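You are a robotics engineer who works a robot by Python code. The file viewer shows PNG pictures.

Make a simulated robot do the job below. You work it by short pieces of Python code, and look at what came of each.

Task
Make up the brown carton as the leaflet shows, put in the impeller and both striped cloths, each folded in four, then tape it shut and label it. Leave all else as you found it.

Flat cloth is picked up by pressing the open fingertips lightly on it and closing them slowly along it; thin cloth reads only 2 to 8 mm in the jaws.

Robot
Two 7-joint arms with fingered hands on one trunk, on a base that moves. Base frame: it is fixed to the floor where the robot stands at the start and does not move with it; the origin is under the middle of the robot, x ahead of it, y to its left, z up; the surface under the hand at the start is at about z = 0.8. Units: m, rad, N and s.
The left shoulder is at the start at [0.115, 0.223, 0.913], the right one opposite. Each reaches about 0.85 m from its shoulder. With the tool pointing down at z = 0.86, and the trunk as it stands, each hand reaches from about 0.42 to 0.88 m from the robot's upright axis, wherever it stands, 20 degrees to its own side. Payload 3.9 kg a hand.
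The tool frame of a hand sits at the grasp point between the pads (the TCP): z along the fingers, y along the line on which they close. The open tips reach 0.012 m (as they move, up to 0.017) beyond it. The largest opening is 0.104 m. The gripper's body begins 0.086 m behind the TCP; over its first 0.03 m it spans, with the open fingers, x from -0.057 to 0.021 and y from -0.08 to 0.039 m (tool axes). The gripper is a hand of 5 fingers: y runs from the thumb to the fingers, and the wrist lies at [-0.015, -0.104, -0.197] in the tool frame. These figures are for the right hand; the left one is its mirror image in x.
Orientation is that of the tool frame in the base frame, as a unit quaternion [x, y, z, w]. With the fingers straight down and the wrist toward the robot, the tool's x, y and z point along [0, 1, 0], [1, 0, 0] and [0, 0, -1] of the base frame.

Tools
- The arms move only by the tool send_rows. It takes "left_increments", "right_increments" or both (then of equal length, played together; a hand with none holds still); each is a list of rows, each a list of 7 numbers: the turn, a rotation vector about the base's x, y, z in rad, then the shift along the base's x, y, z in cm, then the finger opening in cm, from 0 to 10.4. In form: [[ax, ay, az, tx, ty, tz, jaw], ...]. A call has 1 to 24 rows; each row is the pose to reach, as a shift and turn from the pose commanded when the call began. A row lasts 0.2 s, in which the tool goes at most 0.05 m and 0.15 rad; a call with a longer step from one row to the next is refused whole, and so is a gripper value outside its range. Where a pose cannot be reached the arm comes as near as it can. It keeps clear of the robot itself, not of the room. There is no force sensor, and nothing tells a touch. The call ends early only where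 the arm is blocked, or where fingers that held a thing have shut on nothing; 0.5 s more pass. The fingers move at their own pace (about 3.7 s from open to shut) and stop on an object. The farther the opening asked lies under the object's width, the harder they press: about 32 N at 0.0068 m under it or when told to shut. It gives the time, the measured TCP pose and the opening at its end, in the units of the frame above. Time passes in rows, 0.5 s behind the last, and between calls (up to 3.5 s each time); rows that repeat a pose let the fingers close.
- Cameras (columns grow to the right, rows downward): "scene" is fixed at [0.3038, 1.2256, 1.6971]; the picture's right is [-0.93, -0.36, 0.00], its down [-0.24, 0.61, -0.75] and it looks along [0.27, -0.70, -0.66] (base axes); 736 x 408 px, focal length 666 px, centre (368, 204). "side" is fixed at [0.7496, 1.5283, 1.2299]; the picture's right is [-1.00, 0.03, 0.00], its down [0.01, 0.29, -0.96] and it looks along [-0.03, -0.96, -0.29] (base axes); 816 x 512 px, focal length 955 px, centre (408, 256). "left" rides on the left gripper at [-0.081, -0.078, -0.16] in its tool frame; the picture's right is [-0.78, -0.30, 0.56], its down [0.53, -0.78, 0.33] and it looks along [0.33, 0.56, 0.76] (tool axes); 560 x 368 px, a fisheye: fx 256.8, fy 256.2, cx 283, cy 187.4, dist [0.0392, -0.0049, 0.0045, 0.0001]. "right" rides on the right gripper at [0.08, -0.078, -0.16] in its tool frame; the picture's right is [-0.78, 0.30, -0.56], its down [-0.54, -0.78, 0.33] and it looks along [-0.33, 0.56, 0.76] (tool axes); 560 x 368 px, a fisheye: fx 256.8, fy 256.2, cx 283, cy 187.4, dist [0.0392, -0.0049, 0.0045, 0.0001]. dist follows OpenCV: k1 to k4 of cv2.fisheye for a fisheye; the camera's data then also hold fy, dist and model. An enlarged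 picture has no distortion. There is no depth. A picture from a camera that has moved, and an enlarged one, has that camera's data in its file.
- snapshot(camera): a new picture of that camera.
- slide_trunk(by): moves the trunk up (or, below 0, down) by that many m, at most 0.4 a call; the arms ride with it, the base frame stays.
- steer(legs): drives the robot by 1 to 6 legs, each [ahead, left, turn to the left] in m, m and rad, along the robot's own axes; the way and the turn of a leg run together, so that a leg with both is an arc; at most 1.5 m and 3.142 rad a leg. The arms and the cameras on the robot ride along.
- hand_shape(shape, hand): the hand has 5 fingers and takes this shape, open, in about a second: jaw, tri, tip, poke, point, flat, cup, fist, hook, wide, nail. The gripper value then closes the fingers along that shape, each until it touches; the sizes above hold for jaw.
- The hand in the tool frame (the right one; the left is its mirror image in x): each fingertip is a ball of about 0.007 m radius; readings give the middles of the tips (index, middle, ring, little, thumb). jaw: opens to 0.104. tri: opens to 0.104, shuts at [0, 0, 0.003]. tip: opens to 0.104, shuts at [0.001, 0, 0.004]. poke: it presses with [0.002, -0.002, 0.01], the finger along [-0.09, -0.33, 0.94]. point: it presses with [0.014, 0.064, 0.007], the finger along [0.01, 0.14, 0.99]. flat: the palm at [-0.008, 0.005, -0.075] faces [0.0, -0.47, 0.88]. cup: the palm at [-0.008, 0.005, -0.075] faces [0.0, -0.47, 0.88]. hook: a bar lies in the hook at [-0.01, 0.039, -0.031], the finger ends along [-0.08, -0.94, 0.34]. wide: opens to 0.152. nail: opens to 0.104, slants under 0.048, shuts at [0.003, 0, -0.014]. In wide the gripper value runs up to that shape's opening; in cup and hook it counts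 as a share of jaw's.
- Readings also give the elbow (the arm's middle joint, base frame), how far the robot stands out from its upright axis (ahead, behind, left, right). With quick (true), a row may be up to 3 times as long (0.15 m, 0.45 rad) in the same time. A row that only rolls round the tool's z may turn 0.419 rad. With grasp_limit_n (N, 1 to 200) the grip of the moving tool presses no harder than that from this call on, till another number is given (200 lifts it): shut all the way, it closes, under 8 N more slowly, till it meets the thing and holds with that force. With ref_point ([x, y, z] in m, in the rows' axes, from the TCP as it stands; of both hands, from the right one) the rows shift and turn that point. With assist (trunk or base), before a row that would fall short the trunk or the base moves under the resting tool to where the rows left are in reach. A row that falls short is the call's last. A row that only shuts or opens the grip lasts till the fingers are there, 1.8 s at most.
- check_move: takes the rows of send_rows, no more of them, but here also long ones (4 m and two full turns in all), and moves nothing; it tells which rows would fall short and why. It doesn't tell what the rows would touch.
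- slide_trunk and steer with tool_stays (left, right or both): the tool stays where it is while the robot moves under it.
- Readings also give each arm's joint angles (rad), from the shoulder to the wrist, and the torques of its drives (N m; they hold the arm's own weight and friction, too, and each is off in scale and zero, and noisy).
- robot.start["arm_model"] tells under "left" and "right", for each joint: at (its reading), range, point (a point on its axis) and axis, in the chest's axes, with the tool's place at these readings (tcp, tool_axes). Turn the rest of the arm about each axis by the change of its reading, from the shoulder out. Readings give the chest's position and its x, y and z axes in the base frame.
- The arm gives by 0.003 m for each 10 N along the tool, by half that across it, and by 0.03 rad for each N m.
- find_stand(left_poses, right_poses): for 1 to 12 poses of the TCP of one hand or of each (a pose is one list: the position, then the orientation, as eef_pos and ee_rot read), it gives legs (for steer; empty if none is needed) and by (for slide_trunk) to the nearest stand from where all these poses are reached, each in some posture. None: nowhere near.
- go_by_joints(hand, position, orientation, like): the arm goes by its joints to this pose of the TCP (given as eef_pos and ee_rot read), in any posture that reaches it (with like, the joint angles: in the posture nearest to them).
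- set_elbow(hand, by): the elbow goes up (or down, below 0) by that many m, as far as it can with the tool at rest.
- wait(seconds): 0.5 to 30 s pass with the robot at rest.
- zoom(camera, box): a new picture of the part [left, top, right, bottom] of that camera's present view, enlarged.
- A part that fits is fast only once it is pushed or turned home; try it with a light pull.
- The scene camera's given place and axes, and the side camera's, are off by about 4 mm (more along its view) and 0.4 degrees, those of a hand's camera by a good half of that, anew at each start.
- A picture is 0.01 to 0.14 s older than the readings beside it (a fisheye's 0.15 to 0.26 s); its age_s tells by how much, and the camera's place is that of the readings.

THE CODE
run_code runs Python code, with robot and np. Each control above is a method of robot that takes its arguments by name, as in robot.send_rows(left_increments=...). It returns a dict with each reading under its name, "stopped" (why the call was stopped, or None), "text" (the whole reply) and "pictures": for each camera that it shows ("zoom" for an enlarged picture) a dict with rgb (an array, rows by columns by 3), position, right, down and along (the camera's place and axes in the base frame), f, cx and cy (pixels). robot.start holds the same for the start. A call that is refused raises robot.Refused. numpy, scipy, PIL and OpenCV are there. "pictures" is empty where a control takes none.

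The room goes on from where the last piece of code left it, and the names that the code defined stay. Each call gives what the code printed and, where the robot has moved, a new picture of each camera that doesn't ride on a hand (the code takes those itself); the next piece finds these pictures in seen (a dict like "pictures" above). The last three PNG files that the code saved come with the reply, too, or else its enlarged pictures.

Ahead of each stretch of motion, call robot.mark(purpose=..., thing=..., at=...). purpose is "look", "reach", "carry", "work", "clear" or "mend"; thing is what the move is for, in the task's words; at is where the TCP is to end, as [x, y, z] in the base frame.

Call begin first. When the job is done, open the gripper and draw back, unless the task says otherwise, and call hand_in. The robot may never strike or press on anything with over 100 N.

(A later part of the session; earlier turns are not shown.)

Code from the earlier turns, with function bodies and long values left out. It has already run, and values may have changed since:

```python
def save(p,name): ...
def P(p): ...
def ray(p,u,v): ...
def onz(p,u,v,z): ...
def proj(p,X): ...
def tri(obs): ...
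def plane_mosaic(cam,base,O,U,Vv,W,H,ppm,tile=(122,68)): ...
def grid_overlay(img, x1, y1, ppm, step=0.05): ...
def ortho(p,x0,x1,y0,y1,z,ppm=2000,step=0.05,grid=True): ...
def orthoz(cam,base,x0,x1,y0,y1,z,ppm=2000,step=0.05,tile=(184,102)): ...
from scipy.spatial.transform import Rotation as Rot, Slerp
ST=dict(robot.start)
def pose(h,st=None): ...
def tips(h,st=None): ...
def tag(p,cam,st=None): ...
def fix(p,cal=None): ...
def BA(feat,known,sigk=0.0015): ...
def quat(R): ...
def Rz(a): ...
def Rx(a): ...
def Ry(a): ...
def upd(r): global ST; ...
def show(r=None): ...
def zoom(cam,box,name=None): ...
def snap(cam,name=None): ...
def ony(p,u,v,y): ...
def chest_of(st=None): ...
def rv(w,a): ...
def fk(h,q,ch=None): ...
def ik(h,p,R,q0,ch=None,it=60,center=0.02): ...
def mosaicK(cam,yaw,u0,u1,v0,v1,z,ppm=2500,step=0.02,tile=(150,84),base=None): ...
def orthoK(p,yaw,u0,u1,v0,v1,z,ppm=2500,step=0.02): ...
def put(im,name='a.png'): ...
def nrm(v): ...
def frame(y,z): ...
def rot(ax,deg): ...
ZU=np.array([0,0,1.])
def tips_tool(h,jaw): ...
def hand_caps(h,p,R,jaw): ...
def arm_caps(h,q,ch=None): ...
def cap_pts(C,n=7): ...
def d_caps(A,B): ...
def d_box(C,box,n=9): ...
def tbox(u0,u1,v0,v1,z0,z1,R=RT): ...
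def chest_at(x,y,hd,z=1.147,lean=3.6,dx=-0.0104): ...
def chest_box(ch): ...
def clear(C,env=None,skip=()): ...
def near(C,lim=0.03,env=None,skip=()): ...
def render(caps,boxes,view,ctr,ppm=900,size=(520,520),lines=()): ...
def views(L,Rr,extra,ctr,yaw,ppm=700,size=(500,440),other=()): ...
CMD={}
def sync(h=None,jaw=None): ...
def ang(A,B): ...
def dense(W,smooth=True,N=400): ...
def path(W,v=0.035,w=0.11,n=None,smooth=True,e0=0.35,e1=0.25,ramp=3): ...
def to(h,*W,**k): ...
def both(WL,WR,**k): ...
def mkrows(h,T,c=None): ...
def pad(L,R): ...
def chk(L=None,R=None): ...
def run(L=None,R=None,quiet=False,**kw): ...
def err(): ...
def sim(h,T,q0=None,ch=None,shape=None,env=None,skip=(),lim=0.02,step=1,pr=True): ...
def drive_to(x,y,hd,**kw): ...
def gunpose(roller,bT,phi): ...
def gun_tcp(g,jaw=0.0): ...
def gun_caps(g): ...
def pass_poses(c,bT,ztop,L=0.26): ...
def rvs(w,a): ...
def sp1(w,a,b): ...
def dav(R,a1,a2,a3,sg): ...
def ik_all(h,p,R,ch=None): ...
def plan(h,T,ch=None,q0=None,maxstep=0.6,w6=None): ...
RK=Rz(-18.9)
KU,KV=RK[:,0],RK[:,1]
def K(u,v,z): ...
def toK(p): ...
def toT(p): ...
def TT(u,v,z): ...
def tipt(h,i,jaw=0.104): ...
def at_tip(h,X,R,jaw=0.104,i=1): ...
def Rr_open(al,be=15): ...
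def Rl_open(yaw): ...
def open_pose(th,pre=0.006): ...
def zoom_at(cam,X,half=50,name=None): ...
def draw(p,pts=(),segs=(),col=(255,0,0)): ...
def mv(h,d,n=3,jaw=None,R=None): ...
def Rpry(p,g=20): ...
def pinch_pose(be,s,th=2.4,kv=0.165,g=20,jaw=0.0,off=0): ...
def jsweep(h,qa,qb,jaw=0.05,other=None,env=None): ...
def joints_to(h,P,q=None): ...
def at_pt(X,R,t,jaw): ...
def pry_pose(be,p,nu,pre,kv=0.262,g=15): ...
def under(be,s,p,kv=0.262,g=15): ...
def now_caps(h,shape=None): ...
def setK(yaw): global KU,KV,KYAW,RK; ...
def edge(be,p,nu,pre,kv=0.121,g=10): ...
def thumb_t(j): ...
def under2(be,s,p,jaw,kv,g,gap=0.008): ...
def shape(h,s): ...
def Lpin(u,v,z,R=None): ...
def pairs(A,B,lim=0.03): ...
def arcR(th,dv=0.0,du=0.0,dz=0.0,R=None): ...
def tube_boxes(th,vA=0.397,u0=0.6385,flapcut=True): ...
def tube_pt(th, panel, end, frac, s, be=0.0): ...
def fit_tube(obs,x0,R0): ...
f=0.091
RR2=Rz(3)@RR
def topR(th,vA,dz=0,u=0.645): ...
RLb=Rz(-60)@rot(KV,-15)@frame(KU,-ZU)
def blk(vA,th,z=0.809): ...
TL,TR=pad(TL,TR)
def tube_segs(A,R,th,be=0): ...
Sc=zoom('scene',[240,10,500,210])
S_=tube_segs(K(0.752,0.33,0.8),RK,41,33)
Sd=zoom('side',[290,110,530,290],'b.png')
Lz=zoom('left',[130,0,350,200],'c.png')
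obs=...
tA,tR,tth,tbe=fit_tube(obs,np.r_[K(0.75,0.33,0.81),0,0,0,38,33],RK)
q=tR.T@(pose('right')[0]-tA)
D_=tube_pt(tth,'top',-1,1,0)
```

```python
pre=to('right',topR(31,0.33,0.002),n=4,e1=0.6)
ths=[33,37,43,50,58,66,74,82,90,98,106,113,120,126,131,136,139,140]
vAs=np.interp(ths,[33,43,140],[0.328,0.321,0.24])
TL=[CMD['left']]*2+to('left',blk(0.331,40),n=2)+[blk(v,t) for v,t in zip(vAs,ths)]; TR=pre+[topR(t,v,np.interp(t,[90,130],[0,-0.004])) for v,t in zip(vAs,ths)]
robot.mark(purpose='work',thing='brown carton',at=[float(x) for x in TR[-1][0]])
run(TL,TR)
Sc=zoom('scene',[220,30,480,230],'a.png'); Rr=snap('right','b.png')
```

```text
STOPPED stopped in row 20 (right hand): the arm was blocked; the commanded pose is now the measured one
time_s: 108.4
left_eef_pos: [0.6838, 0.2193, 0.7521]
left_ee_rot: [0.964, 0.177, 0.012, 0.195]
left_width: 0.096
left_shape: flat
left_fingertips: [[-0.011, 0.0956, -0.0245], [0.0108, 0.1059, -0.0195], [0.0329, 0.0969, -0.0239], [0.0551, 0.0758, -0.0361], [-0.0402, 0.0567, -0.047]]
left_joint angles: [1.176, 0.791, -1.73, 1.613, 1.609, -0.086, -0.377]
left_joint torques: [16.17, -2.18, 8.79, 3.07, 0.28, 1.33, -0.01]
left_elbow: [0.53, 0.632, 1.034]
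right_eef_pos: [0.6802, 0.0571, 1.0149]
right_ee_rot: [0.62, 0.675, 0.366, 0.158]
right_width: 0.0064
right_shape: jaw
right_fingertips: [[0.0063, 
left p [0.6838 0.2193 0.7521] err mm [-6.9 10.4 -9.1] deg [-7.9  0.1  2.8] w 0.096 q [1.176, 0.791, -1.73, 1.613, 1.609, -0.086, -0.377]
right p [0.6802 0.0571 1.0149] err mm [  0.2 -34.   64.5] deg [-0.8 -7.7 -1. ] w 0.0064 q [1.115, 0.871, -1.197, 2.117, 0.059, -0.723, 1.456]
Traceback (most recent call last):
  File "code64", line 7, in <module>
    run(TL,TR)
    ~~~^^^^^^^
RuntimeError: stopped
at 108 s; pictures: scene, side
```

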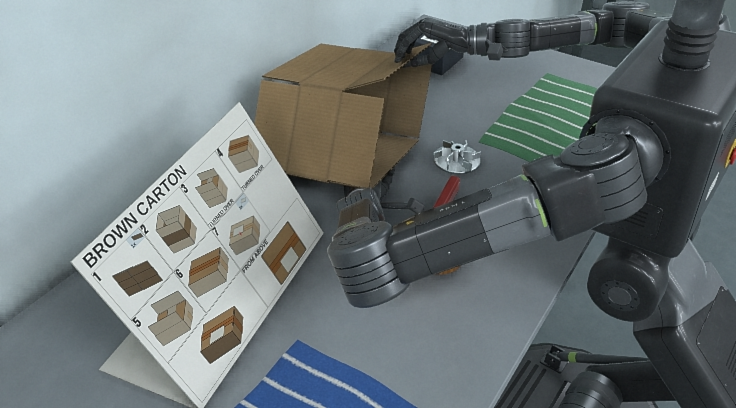

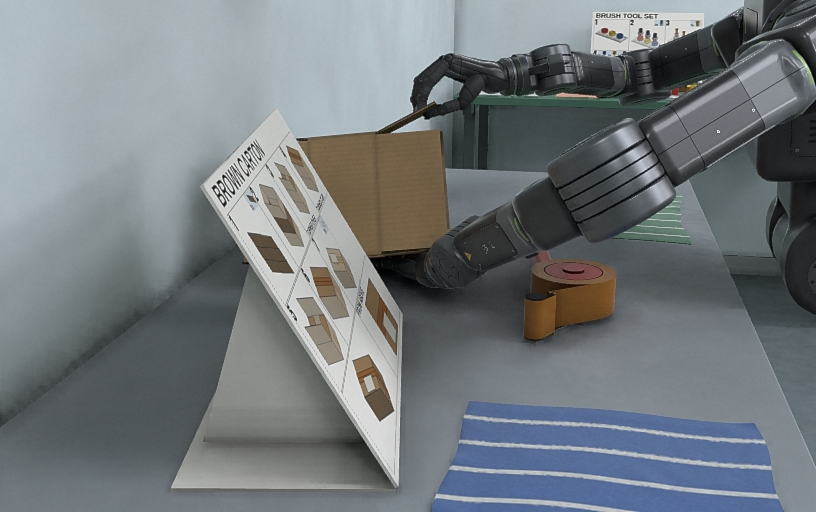

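```python
sync(); show(); print(ST['right_joint torques'],toK(tips('left')),toK(tips('right')))
print(near(now_caps('left','flat'),0.03))
Sc=zoom('scene',[230,20,490,240],'a.png'); Sd=zoom('side',[270,70,530,300],'b.png'); Rr=snap('right'); Lz=snap('left'); put(np.hstack([Lz['rgb'],Rr['rgb']]),'c.png')
```

```text
t 108.4 stopped stopped in row 20 (right hand): the arm was blocked; the commanded pose is now the measured one
left [0.6838, 0.2193, 0.7521] [0.964, 0.177, 0.012, 0.195] w 0.096 q [1.176, 0.791, -1.73, 1.613, 1.609, -0.086, -0.377] el [0.53, 0.632, 1.034]
right [0.6802, 0.0571, 1.0149] [0.62, 0.675, 0.366, 0.158] w 0.0064 q [1.115, 0.871, -1.197, 2.117, 0.059, -0.723, 1.456] el [0.271, -0.234, 1.04]
base [0.1777, 0.2705, -0.274] chest [0.165, 0.2744, 1.1466] [0.9619, -0.266, -0.0633] trunk [-0.262, 0.129] [0.59, 0.39, 0.51, 0.53]
[9.04, 0.29, 3.47, 2.66, 0.33, 0.92, 0.2] [[0.657  0.2889 0.8116]
 [0.6815 0.291  0.8099]
 [0.6947 0.3113 0.8095]
 [0.7005 0.3437 0.8118]
 [0.6087 0.3108 0.8189]] [[0.659  0.2091 1.0201]
 [0.6645 0.1946 1.016 ]
 [0.6691 0.1777 1.0127]
 [0.6633 0.1571 1.016 ]
 [0.6486 0.1997 1.0107]]
{'table': 0.003, 'gunroll': -0.0, 'gunhandle': 0.028}
at 108 s; pictures: a.png, b.png, c.png
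```

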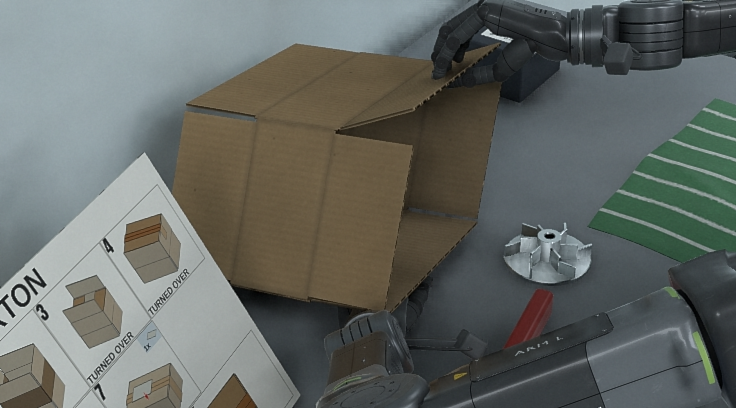

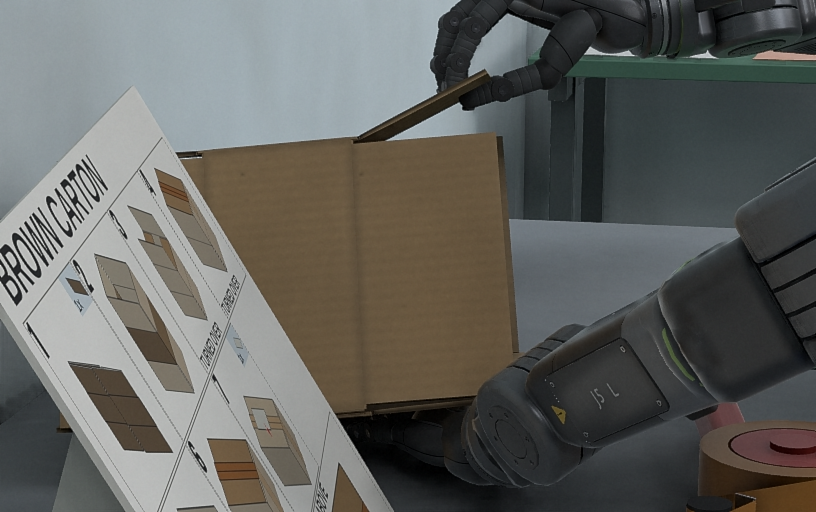

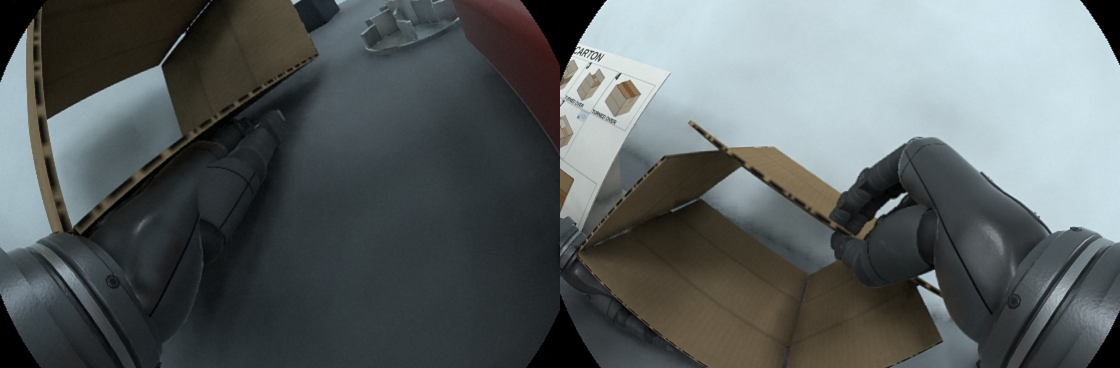

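```python
pR,RRm,_=CMD['right']; pL,RLm,_=CMD['left']
TR=to('right',(pR+0.03*ZU-0.02*KV,RR2,0),(pR+0.035*ZU-0.11*KV-0.005*KU,RR2,0),n=9)
Lo=Lpin(0.66,0.335,0.815,RLb); Lo2=Lpin(0.59,0.36,0.87,Rz(-40)@frame(KU,-ZU))
TL=[CMD['left']]+to('left',Lpin(0.68,0.295,0.812,RLb),n=4)
TL+=[TL[-1]]*2+path([TL[-1],Lo,Lo2],n=8)
TL,TR=pad(TL,TR)
sl=sim('left',TL,lim=0.025,shape='flat');sr=sim('right',TR); print(min(d_caps(a[1],b[1]) for a,b in zip(sl,sr)))
print([near(a[1],0.02,skip=['table']) for a in sl])
```

```text
left n 15 ikerr 0.0000 margin 0.22 q [ 0.83  0.97 -1.03  2.29  0.81 -1.17  0.57] {'table': (0.003, 0), 'gunroll': (-0.0, 0)}
right n 15 ikerr 0.0000 margin 0.40 q [ 1.1   1.13 -0.96  2.05  0.81 -0.56  0.92] {}
0.18861635257900852
[{'gunroll': -0.0}, {'gunroll': 0.006}, {'gunroll': 0.015}, {}, {}, {}, {}, {}, {}, {}, {}, {}, {}, {}, {}]
at 108 s; pictures: none, as the robot has not moved
```

```python
robot.mark(purpose='mend',thing='brown carton',at=[float(x) for x in TR[-1][0]])
run(TL,TR)
Sc=zoom('scene',[240,10,500,210],'a.png'); Sd=zoom('side',[280,70,540,290],'b.png'); Lz=zoom('left',[120,0,440,220],'c.png')
```

```text
left p [0.5855 0.3073 0.8492] err mm [ 5.7  2.3 -0.1] deg [ 2.5  1.2 -0.6] w 0.096 q [1.363, 1.023, -1.62, 2.264, 0.876, -0.981, 0.754]
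right p [ 0.6502 -0.0484  1.0456] err mm [-1.7  0.9 -4.3] deg [0.1 1.6 0.5] w 0.0028 q [1.403, 1.187, -1.33, 2.054, 0.764, -0.476, 1.079]
at 113 s; pictures: scene, side, a.png, b.png, c.png
```

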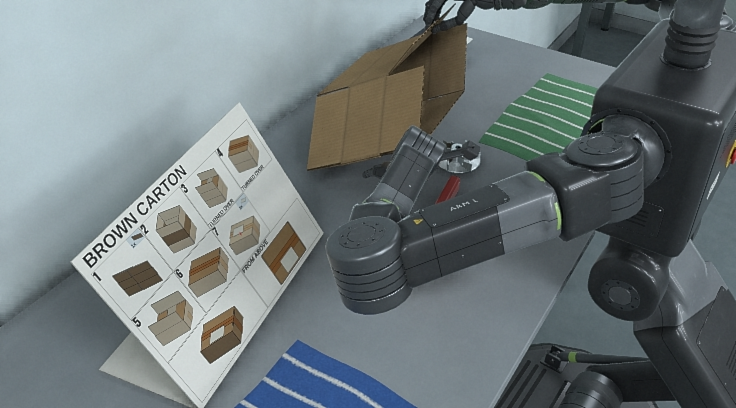

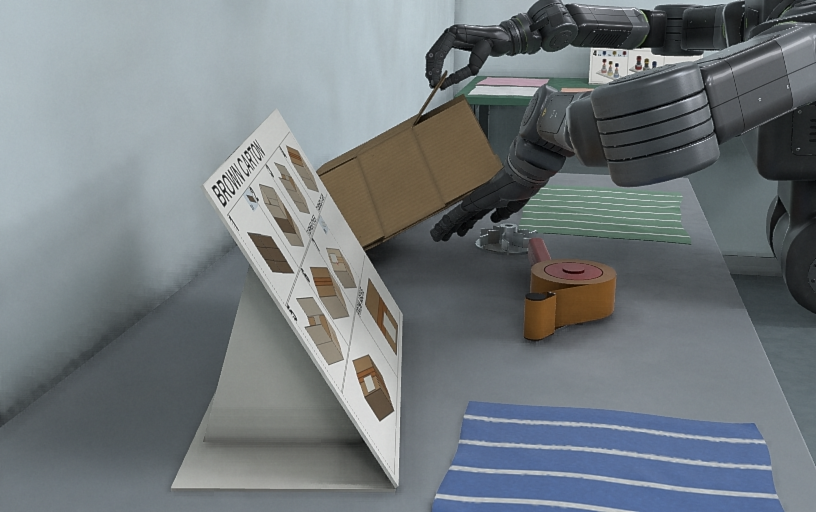

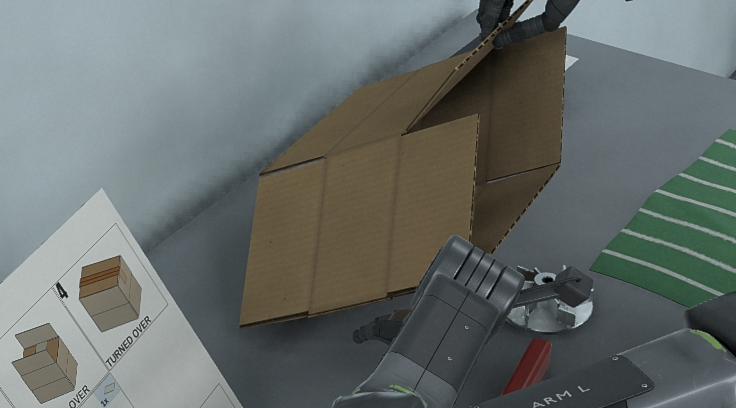

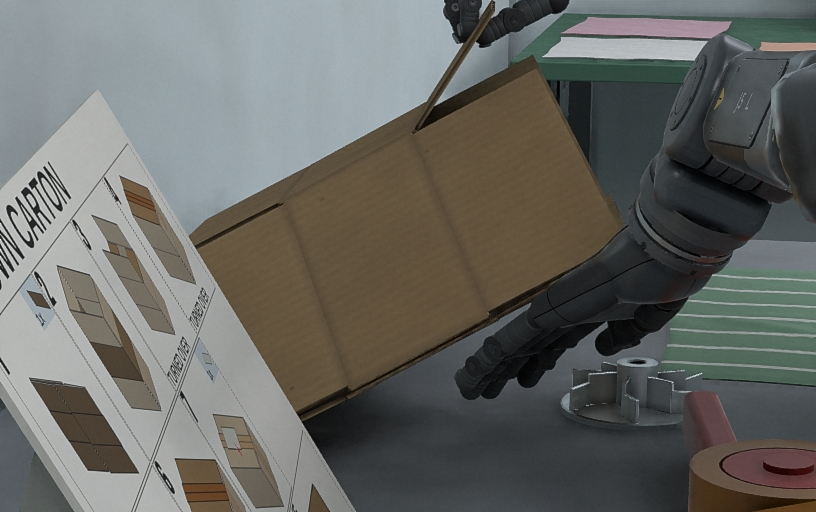

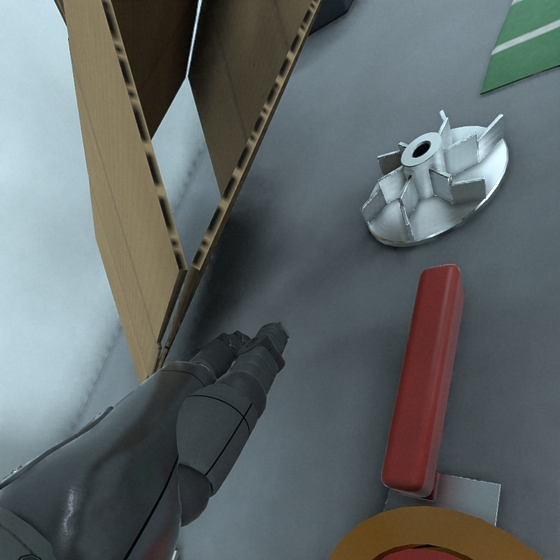

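```python
LOG=[]
_upd=upd
def upd(r):
    r=_upd(r)
    if 'left_joint torques' in r: LOG.append({k:v for k,v in r.items() if k not in('pictures','text')})
    return r
LOG.append({k:v for k,v in ST.items() if k not in('pictures','text')})
sync()
obs=[(Sc,479,114,'left',-1,0,f),(Sc,240,324,'left',1,1,f),(Sc,260,176,'left',1,0,f),(Sc,566,27,'right',-1,1,f),(Sc,560,162,'right',-1,0,f),(Sc,559,166,'bot',-1,1,f),(Sc,402,135,'top',-1,1,0),(Sc,456,68,'top',-1,1,f),
(Sd,536,70,'left',-1,0,f),(Sd,415,132,'top',-1,1,0),(Lz,199,269,'bot',-1,0,f),(Lz,186,269,'left',-1,1,f)]
tA,tR,tth,tbe=fit_tube(obs,np.r_[K(0.70,0.36,0.87),0,0,0,40,30],RK@Ry(28))
q=tR.T@(pose('right')[0]-tA); D_=tube_pt(tth,'top',-1,1,0); print('pinch rel hinge-left',q-D_,toK(pose('right')[0]))
print([toK(tA+tR@tube_pt(tth,'bot',e,fr,f)) for e in(-1,1) for fr in(0,1)],toK(tips('left')))
print(ST['right_joint torques'],ST['right_fingertips'])
```

```text
res mm [0.7 1.3 1.5 0.9 1.  2.1 5.3 1.1 0.9 1.  2.1 0.5]
A [0.6386 0.3844 0.8863] theta 38.7 beta 30.1 ypr [10.5 27.9  5.5]
pinch rel hinge-left [-0.0645 -0.1335  0.0333] [0.6456 0.0912 1.0456]
[array([0.5155, 0.3591, 0.9526]), array([0.5505, 0.1068, 0.931 ]), array([0.7623, 0.4047, 0.8196]), array([0.7973, 0.1524, 0.7981])] [[0.5727 0.3535 0.869 ]
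 [0.5945 0.3636 0.8638]
 [0.6022 0.386  0.8688]
 [0.601  0.4161 0.8822]
 [0.5248 0.3558 0.8931]]
[11.07, 2.76, 7.34, -0.21, -0.29, 0.95, 0.09] [[0.0045, 0.0068, 0.0037], [-0.0116, 0.0073, 0.0047], [-0.028, 0.0056, 0.0012], [-0.0422, 0.0051, -0.0126], [-0.0025, -0.0054, 0.0001]]
at 113 s; pictures: none, as the robot has not moved
```

```python
pR,RRm,_=CMD['right']; pL,RLm,_=CMD['left']
def pin_path(g,ue,v): 
    a=np.radians(g+29.5); return (K(ue-0.2965*np.cos(a),v,0.8+0.2965*np.sin(a)),rot(KV,-(28-g)*0.5)@RR2,0.0)
W=[pin_path(22,0.795,0.085),pin_path(15,0.81,0.078),pin_path(11.5,0.86,0.07),pin_path(8,0.895,0.065),pin_path(0.3,0.905,0.063)]
print([toK(w[0]) for w in W])
TR=[CMD['right']]*2+to('right',*W,n=14)
RLb=Rz(-50)@frame(KU,-ZU)
Lw=Lpin(0.60,0.455,0.885,RLb)
TL=to('left',(pL+0.04*KV,RLm,0.104),Lw,n=6)
TL,TR=pad(TL,TR)
sl=sim('left',TL,lim=0.03,shape='flat');sr=sim('right',TR); d=min(d_caps(a[1],b[1]) for a,b in zip(sl,sr)); print(d)
def ok(s,lim=0.01,skip=()): 
    m=min(min(clear(a[1],None,skip).values()) for a in s); assert m>lim,m
ok(sl);ok(sr);assert d>0.02
robot.mark(purpose='carry',thing='brown carton',at=[float(x) for x in TR[-1][0]])
run(TL,TR)
Sc=zoom('scene',[240,10,500,210],'a.png'); Sd=zoom('side',[280,100,540,290],'b.png'); Lz=zoom('left',[200,0,480,200],'c.png')
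```

```text
[array([0.6104, 0.085 , 1.032 ]), array([0.5985, 0.078 , 1.0078]), array([0.6362, 0.07  , 0.9945]), array([0.6598, 0.065 , 0.9805]), array([0.6477, 0.063 , 0.9474])]
left n 16 ikerr 0.0000 margin 0.25 q [ 0.87  1.31 -1.    2.13  1.36 -0.87 -0.06] {}
right n 16 ikerr 0.0000 margin 0.30 q [ 0.45  1.02 -0.6   1.94  0.08 -0.15  1.14] {}
0.3033128096402976
left p [0.6244 0.4071 0.8635] err mm [-0.2 -0.1 -0.8] deg [-0.3 -0.1  0.3] w 0.096 q [1.401, 1.347, -1.614, 2.136, 1.386, -0.723, -0.007]
right p [ 0.6456 -0.0759  0.9476] err mm [-0.7  0.5  0.2] deg [-0.   0.2 -0.4] w 0.0024 q [0.531, 1.082, -0.735, 1.955, -0.363, -0.182, 1.642]
at 117 s; pictures: scene, side, a.png, b.png, c.png
```

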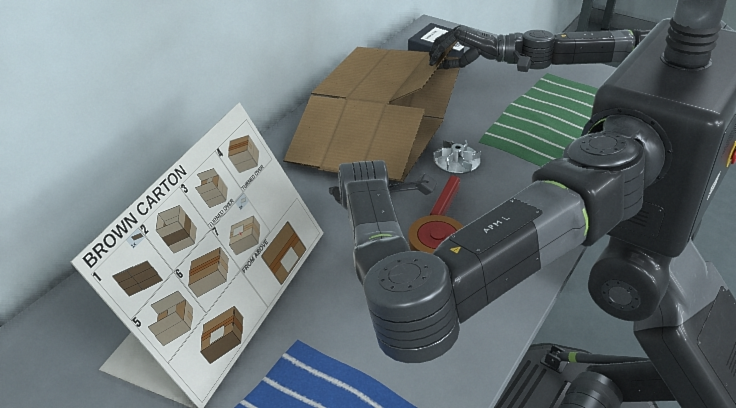

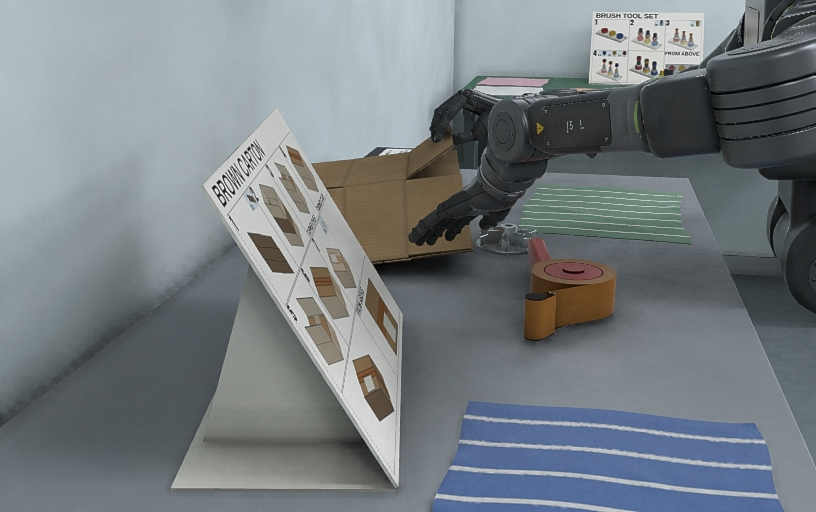

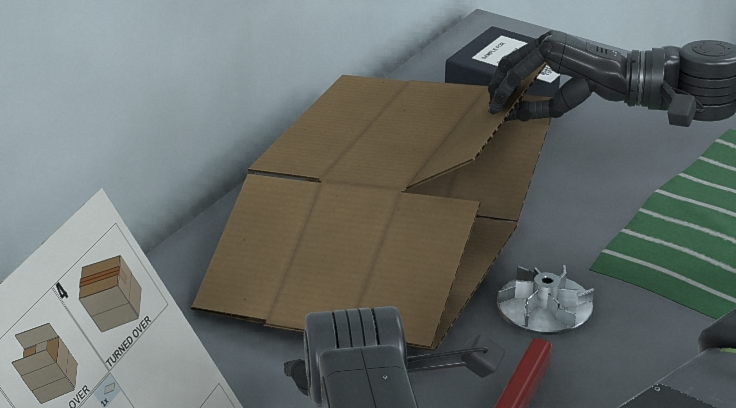

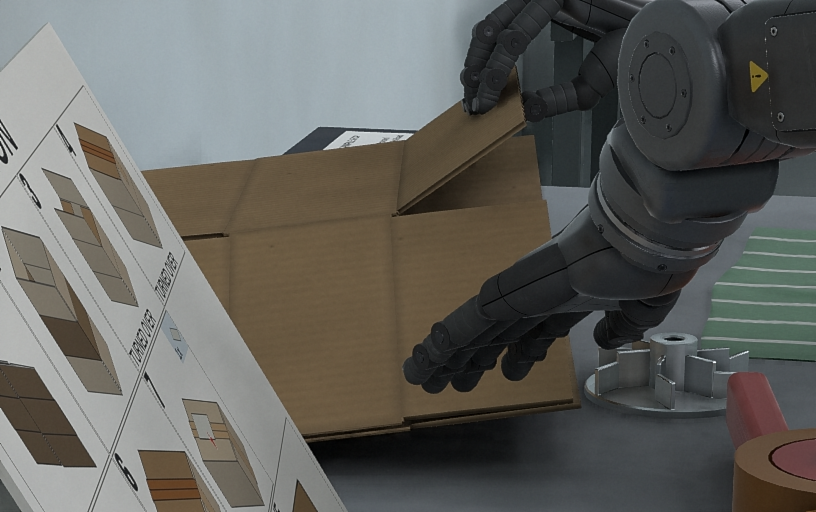

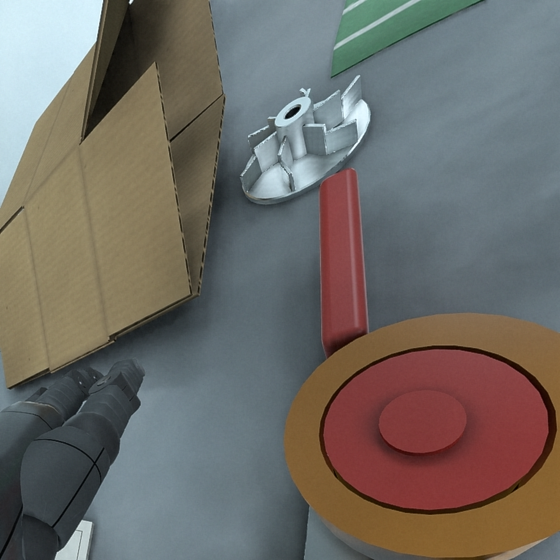

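```python
obs=[(Sc,478,201,'left',-1,0,f),(Sc,431,346,'left',-1,1,f),(Sc,192,306,'left',1,1,f),(Sc,248,171,'top',1,1,f),(Sc,343,75,'top',1,0,f),(Sc,518,222,'bot',-1,1,f),(Sc,403,189,'top',-1,1,0),(Sc,472,159,'top',-1,1,f),
(Sd,546,200,'left',-1,0,f),(Sd,573,399,'left',-1,1,f),(Sd,393,214,'top',-1,1,0),(Sd,534,136,'right',-1,1,f),(Sd,523,121,'top',-1,1,f),(Lz,156,62,'left',-1,0,f),(Lz,190,295,'left',-1,1,f),(Lz,225,98,'bot',-1,1,f),(Lz,8,388,'left',1,1,f)]
tA,tR,tth,tbe=fit_tube(obs,np.r_[K(0.70,0.36,0.82),0,0,0,38,30],RK@Rz(15))
q=tR.T@(pose('right')[0]-tA); D_=tube_pt(tth,'top',-1,1,0); print('pinch rel hinge-left',q-D_,toK(pose('right')[0]))
print([toK(tA+tR@tube_pt(tth,'bot',e,fr,f)) for e in(-1,1) for fr in(0,1)],toK(tips('right')))
```

```text
res mm [2.9 0.5 0.7 1.4 2.7 2.4 2.3 0.4 0.4 0.8 1.6 2.3 0.3 3.3 1.  1.3 0.1]
A [0.6967 0.3755 0.825 ] theta 27.8 beta 29.2 ypr [9.6 7.1 1.9]
pinch rel hinge-left [-0.0644 -0.1334  0.035 ] [0.6469 0.0634 0.9476]
[array([0.5582, 0.3496, 0.8425]), array([0.5996, 0.0975, 0.834 ]), array([0.8361, 0.3964, 0.8073]), array([0.8775, 0.1444, 0.7988])] [[0.6515 0.0711 0.9503]
 [0.6594 0.056  0.9481]
 [0.6643 0.0397 0.9457]
 [0.658  0.0205 0.9511]
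 [0.6442 0.06   0.9427]]
at 117 s; pictures: none, as the robot has not moved
```

```python
pR,RRc,_=CMD['right']
r1=K(0.672,0.055,0.9235); R1=Rz(-7)@RRc
back=-R1[:,2]
TR=to('right',(r1,R1,0),n=5,e1=0.4)
TR+=[(r1,R1,0.012),(r1+0.002*R1[:,1],R1,0.024),(r1+0.005*R1[:,1]+0.008*back,R1,0.036)]
Rh=Rz(5)@Rr_open(20)
hov=at_tip('right',K(0.765,-0.085,0.965),Rh)
TR+=path([TR[-1],(r1+0.05*back+0.015*R1[:,1],R1,0.05),(K(0.66,0.0,1.0),Rot.from_rotvec(0.35*Rot.from_matrix(Rh@R1.T).as_rotvec()).as_matrix()@R1,0.08),hov],n=16,e0=0.6)
sr=sim('right',TR,lim=0.03); ok(sr); print(max(ang(a[1],b[1]) for a,b in zip(TR[:-1],TR[1:])))
Q,m=plan('right',TR,q0=np.array(ST['right_joint angles'])); print(m); print(Q[::4].round(2) if Q is not None else '')
chk(None,TR)
```

```text
right n 24 ikerr 0.0000 margin 0.40 q [ 1.66  0.56 -1.42  0.99  1.14 -1.55  1.87] {}
0.14405162606969765
margin 0.34 swivel 66..72
[[ 0.49  1.04 -0.68  1.93 -0.22 -0.17  1.46]
 [ 0.55  0.99 -0.77  1.87 -0.5  -0.29  1.72]
 [ 0.48  1.05 -0.66  1.98 -0.27 -0.3   1.53]
 [ 0.74  1.11 -0.73  2.11  0.24 -0.85  1.49]
 [ 1.06  0.94 -0.84  1.93  0.54 -1.39  1.64]
 [ 1.41  0.68 -1.04  1.36  0.81 -1.65  1.8 ]]
check 24 rows: every row is in reach
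right fingertips at the last pose, as now bent (base frame): [[0.747, -0.198, 0.987], [0.73, -0.197, 0.982], [0.713, -0.195, 0.98], [0.696, -0.196, 0.991], [0.737, -0.187, 0.992]]
at 117 s; pictures: scene, side
```

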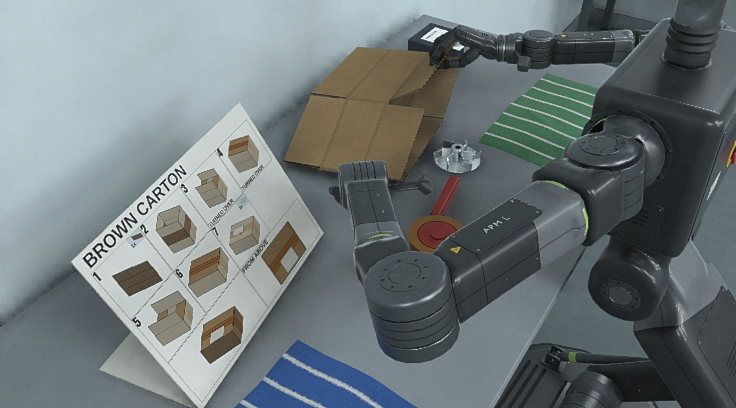

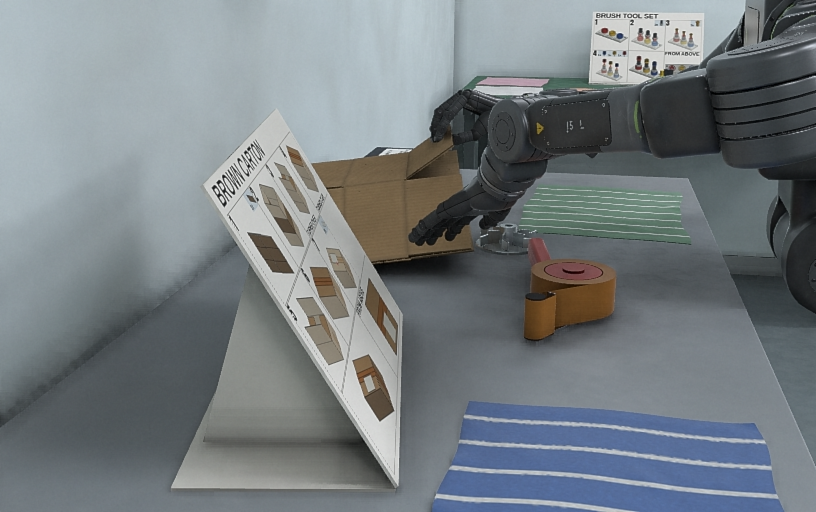

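```python
robot.mark(purpose='clear',thing='brown carton',at=[float(x) for x in TR[-1][0]])
run(None,TR)
Sc=zoom('scene',[240,10,500,210],'a.png'); Rr=zoom('right',[60,40,400,368],'b.png'); Lz=zoom('left',[200,0,480,200],'c.png')
```

```text
left p [0.625  0.4074 0.8626] err mm [ 0.4  0.2 -1.7] deg [-0.4  0.   0.3] w 0.096 q [1.454, 1.347, -1.674, 2.138, 1.388, -0.709, -0.002]
right p [ 0.7404 -0.1937  0.9908] err mm [-0.2 -0.8 -0.2] deg [ 0.1  0.5 -0.1] w 0.0952 q [1.408, 0.466, -0.822, 1.005, 0.668, -1.773, 1.709]
at 125 s; pictures: scene, side, a.png, b.png, c.png
```

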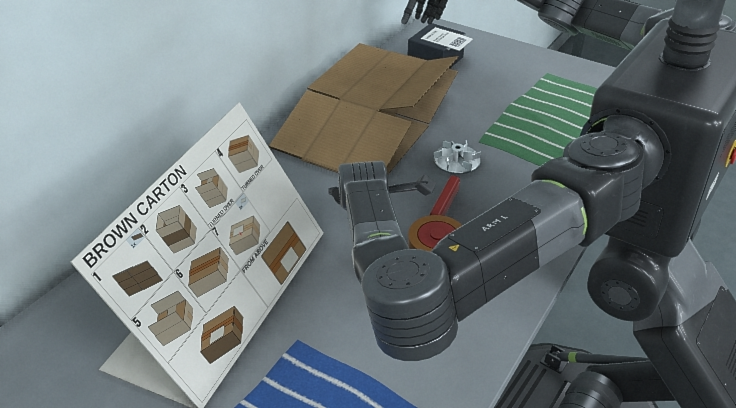

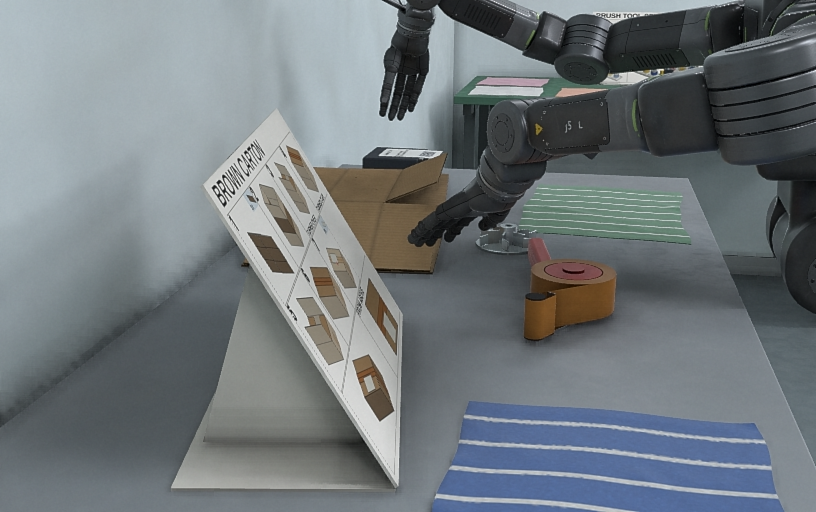

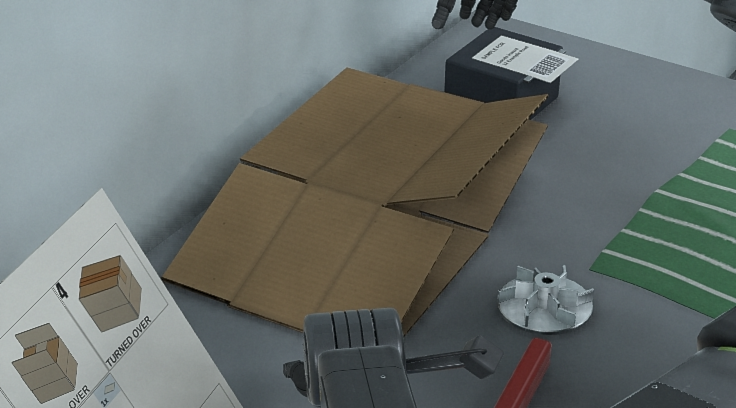

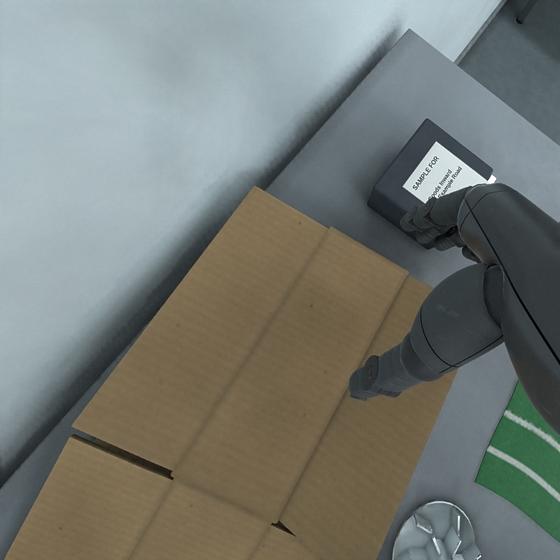

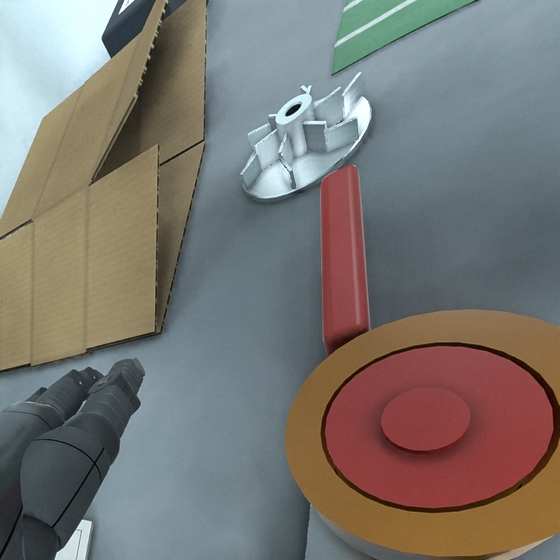

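```python
obs=[(Sc,453,226,'left',-1,0,f),(Sc,164,277,'left',1,1,f),(Sc,240,158,'top',1,1,f),(Sc,347,68,'top',1,0,f),(Sc,488,233,'bot',-1,1,f),(Sc,386,205,'top',-1,1,0),(Sc,456,196,'top',-1,1,f),(Sc,547,94,'top',-1,0,f),(Sc,547,125,'right',-1,1,f),
(Lz,157,144,'left',-1,0,f),(Lz,155,332,'left',-1,1,f),(Lz,205,142,'bot',-1,1,f),(Rr,255,186,'top',1,0,f),(Rr,72,426,'top',1,1,f),(Rr,296,536,'top',-1,1,f)]
tA,tR,tth,tbe=fit_tube(obs,np.r_[K(0.75,0.36,0.80),0,0,0,28,30],RK)
print([toK(tA+tR@tube_pt(tth,'bot',e,fr,f)) for e in(-1,1) for fr in(0,1)])
zt=(tA+tR@tube_pt(tth,'top',1,0,0))[2]; print(zt,toK(onz(Rr,330,227,zt)),toK(onz(Rr,409,273,zt)),toK(onz(Lz,31,366,0.804)),toK(onz(Lz,88,352,0.804)))
print('table back',[toT(onz(Rr,*q,0.8)) for q in((409,29),(270,186),(0,489))])
```

```text
res mm [  2.8   1.1   1.3   1.9   1.3   2.8   0.2   1.1   3.2   0.7   1.5   1.7   1.2   2.3 114. ]
A [0.7575 0.3607 0.8059] theta 20.3 beta 22.3 ypr [ 5.  -0.3  0.4]
[array([0.6162, 0.3458, 0.8052]), array([0.6387, 0.0912, 0.8033]), array([0.8991, 0.3707, 0.8066]), array([0.9216, 0.1161, 0.8047])]
0.8654945174492934 [ 0.8443 -0.0628  0.8655] [ 0.7403 -0.0717  0.8655] [0.8098 0.3626 0.804 ] [0.7089 0.3549 0.804 ]
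table back [array([ 0.9507, -0.426 ,  0.8   ]), array([ 0.9497, -0.0734,  0.8   ]), array([0.9498, 0.3166, 0.8   ])]
at 125 s; pictures: none, as the robot has not moved
```

```python
setK(-7.6)
def Cpush(th,vA,pre=0.004,al=20,ku=0.765,dz=0):
    t=np.radians(th); a=np.radians(al); C=np.array([vA-0.2606-(0.1805-pre)*np.cos(t),0.802+(0.1805-pre)*np.sin(t)])
    e=max(t,np.pi/2-a); ball=C-0.018*np.array([-np.cos(e),np.sin(e)])+0.008*np.array([-np.sin(e),-np.cos(e)])
    return at_tip('right',K(ku,ball[0],ball[1]+dz),Rr_open(al))
def Rblk(p,y): return Rz(y)@rot(KV,-p)@frame(KU,-ZU)
def blk(vA,th,z=0.8085): return Lpin(0.765,vA+np.interp(th,[20,40,90,120,140],[0.005,0.007,0.010,0.020,0.030]),z,Rblk(np.interp(th,[70,120],[0,12]),np.interp(th,[70,120],[-50,-62])))
def vA_(th): return np.interp(th,[20,30,140],[0.2956,0.293,0.18])
c0=Cpush(20,0.2956,-0.012); b0=blk(0.305,20)
TR=to('right',(c0[0]+0.04*ZU,c0[1],0.104),c0,n=11); TL=to('left',(b0[0]+0.035*ZU+0.015*KV,b0[1],0.104),b0,n=11)
TR+=[Cpush(20,0.2956,-0.003),Cpush(20,0.2956,0.003)]; TL+=[blk(0.299,20),blk(0.2956,20)]
ths=[22,25,30,36,42,48,54,58,60]
TR+=[Cpush(t,vA_(t),0.006) for t in ths]; TL+=[blk(vA_(t),t) for t in ths]
sl=sim('left',TL,lim=0.03,shape='flat');sr=sim('right',TR,lim=0.03)
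th2=[66,74,82,90,98,106,114,122,129,135,139,141]
TR2=[Cpush(t,vA_(t),0.006) for t in th2]; TL2=[blk(vA_(t),t) for t in th2]
sl2=sim('left',TL2,sl[-1][0],lim=0.03,shape='flat');sr2=sim('right',TR2,sr[-1][0],lim=0.03)
print([round(float(d_box(a[1][8:],tube_boxes(t,vA_(t),0.642)[3])),3) for a,t in zip(sl2,th2)],min(d_caps(a[1],b[1]) for a,b in zip(sl2,sr2)))
print([round(float(d_box(a[1][8:],tube_boxes(t,vA_(t),0.642)[2])),3) for a,t in zip(sr2,th2)])
```

```text
left n 22 ikerr 0.0000 margin 0.41 q [ 0.96  0.66 -1.08  1.58  1.02 -0.96  0.05] {'leaflet': (0.029, 5), 'table': (0.001, 10)}
right n 22 ikerr 0.0000 margin 0.31 q [ 1.63  0.47 -1.48  1.02  1.14 -1.53  2.01] {'block': (0.014, 10)}
left n 12 ikerr 0.0000 margin 0.92 q [ 0.84  0.52 -0.94  1.38  1.23 -0.78 -0.45] {'table': (0.001, 0), 'leaflet': (0.017, 7)}
right n 12 ikerr 0.0001 margin 0.44 q [ 1.61  0.27 -1.55  1.04  1.15 -1.55  2.25] {}
[0.018, 0.016, 0.015, 0.014, 0.016, 0.017, 0.018, 0.018, 0.015, 0.012, 0.01, 0.008] 0.12016109878222228
[0.011, 0.011, 0.011, 0.012, 0.013, 0.015, 0.017, 0.02, 0.022, 0.024, 0.026, 0.027]
at 125 s; pictures: none, as the robot has not moved
```

```python
robot.mark(purpose='work',thing='brown carton',at=[float(x) for x in TR[-1][0]])
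run(TL,TR); print(ST['right_joint torques'],ST['left_joint torques'])
Sc=zoom('scene',[220,10,500,230]); put(draw(Sc,[],tube_segs(K(0.7845,vA_(60),0.801),RK,60,22))); Lz=snap('left','b.png')
```

```text
left p [0.7309 0.2527 0.7884] err mm [2.6 0.5 0.6] deg [-1.2 -0.2  0.8] w 0.0 q [1.358, 0.738, -1.677, 1.595, 1.176, -0.635, 0.288]
right p [ 0.758  -0.1363  0.9603] err mm [-0.3 -1.9  0.9] deg [-0.   0.4  0.1] w 0.0952 q [1.368, 0.379, -0.871, 1.035, 0.651, -1.766, 1.833]
[17.27, -0.88, 4.43, 3.34, 0.22, 0.27, 0.01] [14.19, -3.59, 6.22, 2.37, 0.3, 0.66, -0.2]
at 133 s; pictures: scene, side, a.png, b.png
```

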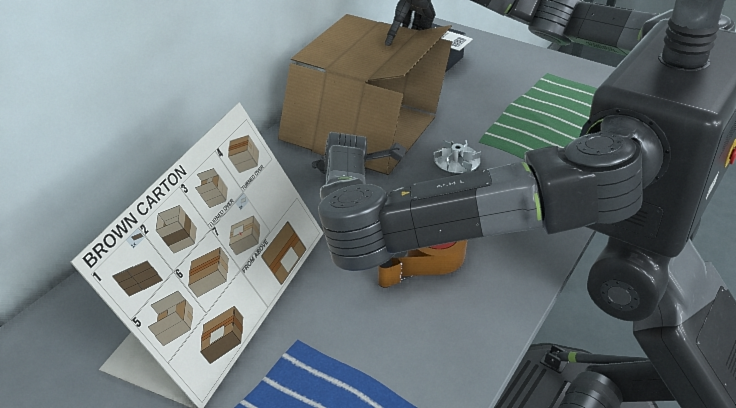

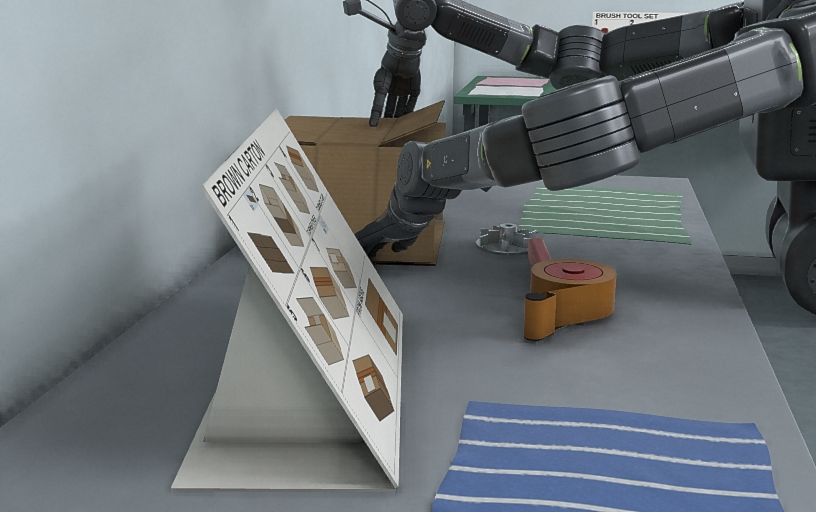

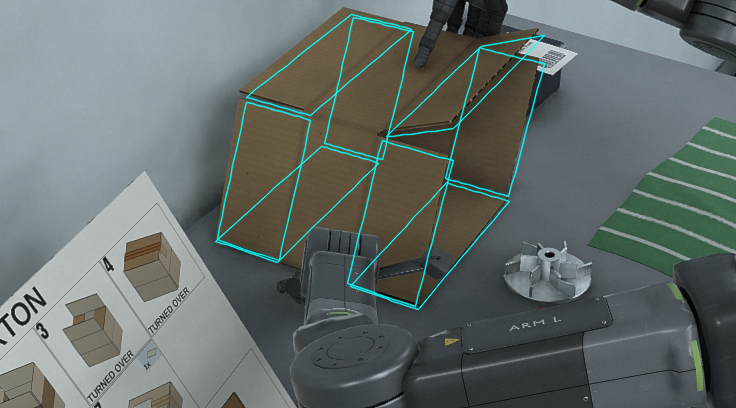

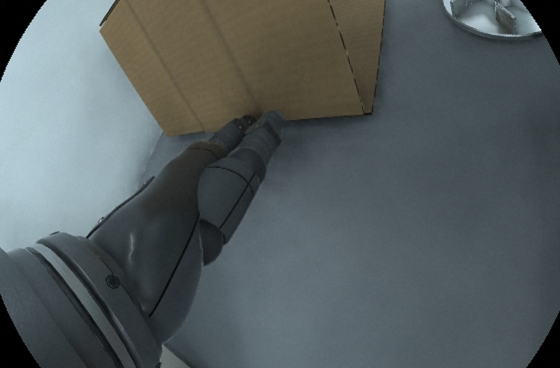

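```python
TR2=[Cpush(t,vA_(t),0.003) for t in th2]
robot.mark(purpose='work',thing='brown carton',at=[float(x) for x in TR2[-1][0]])
run(TL2,TR2); print(ST['right_joint torques'],ST['left_joint torques'])
Sc=zoom('scene',[220,10,500,230]); put(draw(Sc,[],tube_segs(K(0.7845,vA_(141),0.801),RK,141,22))); Lz=snap('left','b.png')
```

```text
left p [0.7427 0.2003 0.7633] err mm [ 0.9  2.4 -2.6] deg [-0.1 -0.2  0.4] w 0.096 q [1.243, 0.63, -1.63, 1.388, 1.55, -0.391, -0.314]
right p [ 0.7741 -0.0136  0.9397] err mm [-0.8 -3.4  5.1] deg [-1.2  0.3 -0.1] w 0.0956 q [1.368, 0.188, -0.998, 1.052, 0.649, -1.803, 2.072]
[12.94, -3.36, 2.6, 2.16, 1.39, 0.76, 0.03] [17.61, -3.47, 9.08, 2.82, 0.55, 1.52, 0.01]
at 138 s; pictures: scene, side, a.png, b.png
```

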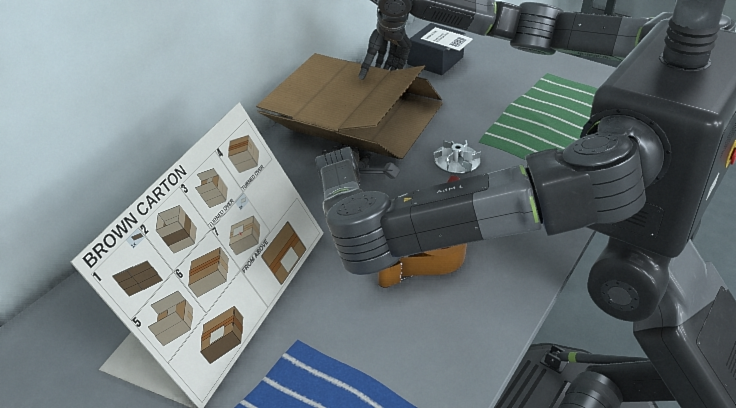

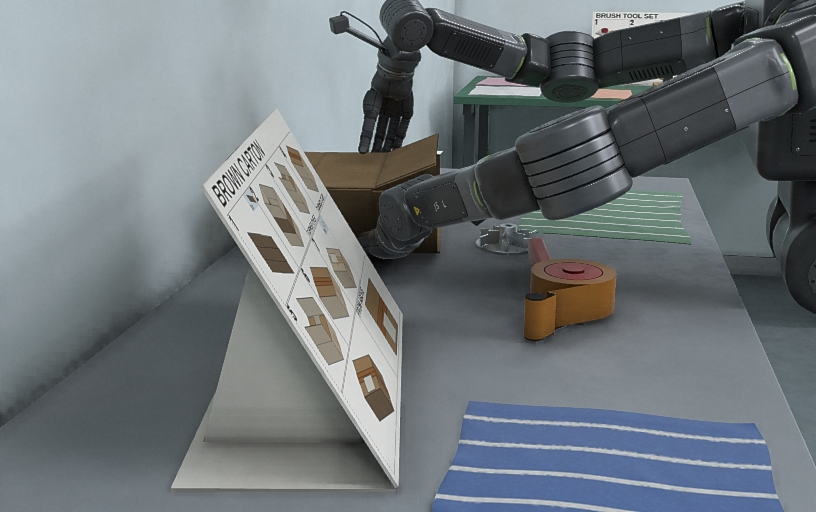

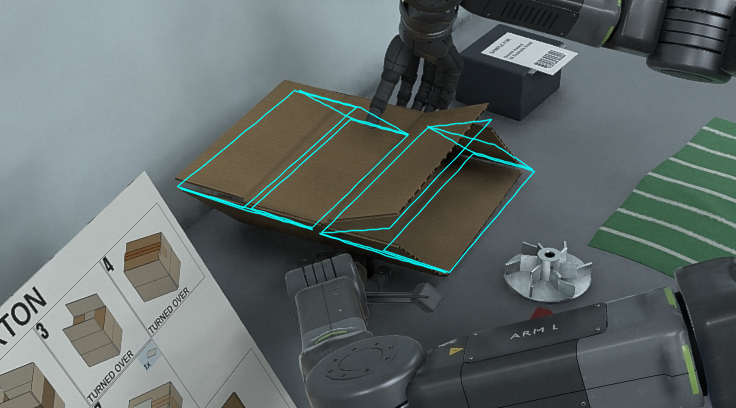

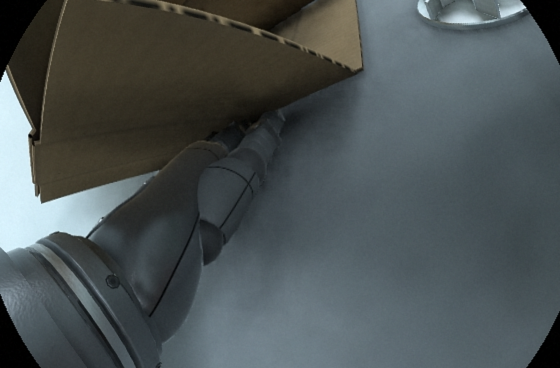

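```python
ths=[144,147,148,148,146,141,134,126,118,110,102,96,92,90]
TR=[Cpush(t,0.18,0.003 if i<4 else 0.0) for i,t in enumerate(ths)]
robot.mark(purpose='work',thing='brown carton',at=[float(x) for x in TR[-1][0]])
run(None,TR); print(ST['right_joint torques'],ST['left_joint torques'])
Sc=zoom('scene',[220,10,500,230]); put(draw(Sc,[],tube_segs(K(0.7845,0.18,0.801),RK,90,22))); Lz=snap('left'); Rr=snap('right'); put(np.hstack([Lz['rgb'],Rr['rgb']]),'b.png')
```

```text
left p [0.7424 0.1975 0.7647] err mm [ 0.6 -0.4 -1.2] deg [-0.4 -0.2  0.1] w 0.096 q [1.244, 0.632, -1.628, 1.395, 1.552, -0.389, -0.316]
right p [ 0.758  -0.1369  0.9901] err mm [-0.1 -0.9 -0.4] deg [ 0.2  0.4 -0. ] w 0.0972 q [1.443, 0.389, -0.918, 1.019, 0.717, -1.791, 1.84]
[19.26, 1.08, 4.34, 2.28, -0.47, 0.35, 0.04] [15.79, -0.26, 6.85, 1.17, 0.09, 0.54, 0.07]
at 144 s; pictures: scene, side, a.png, b.png
```

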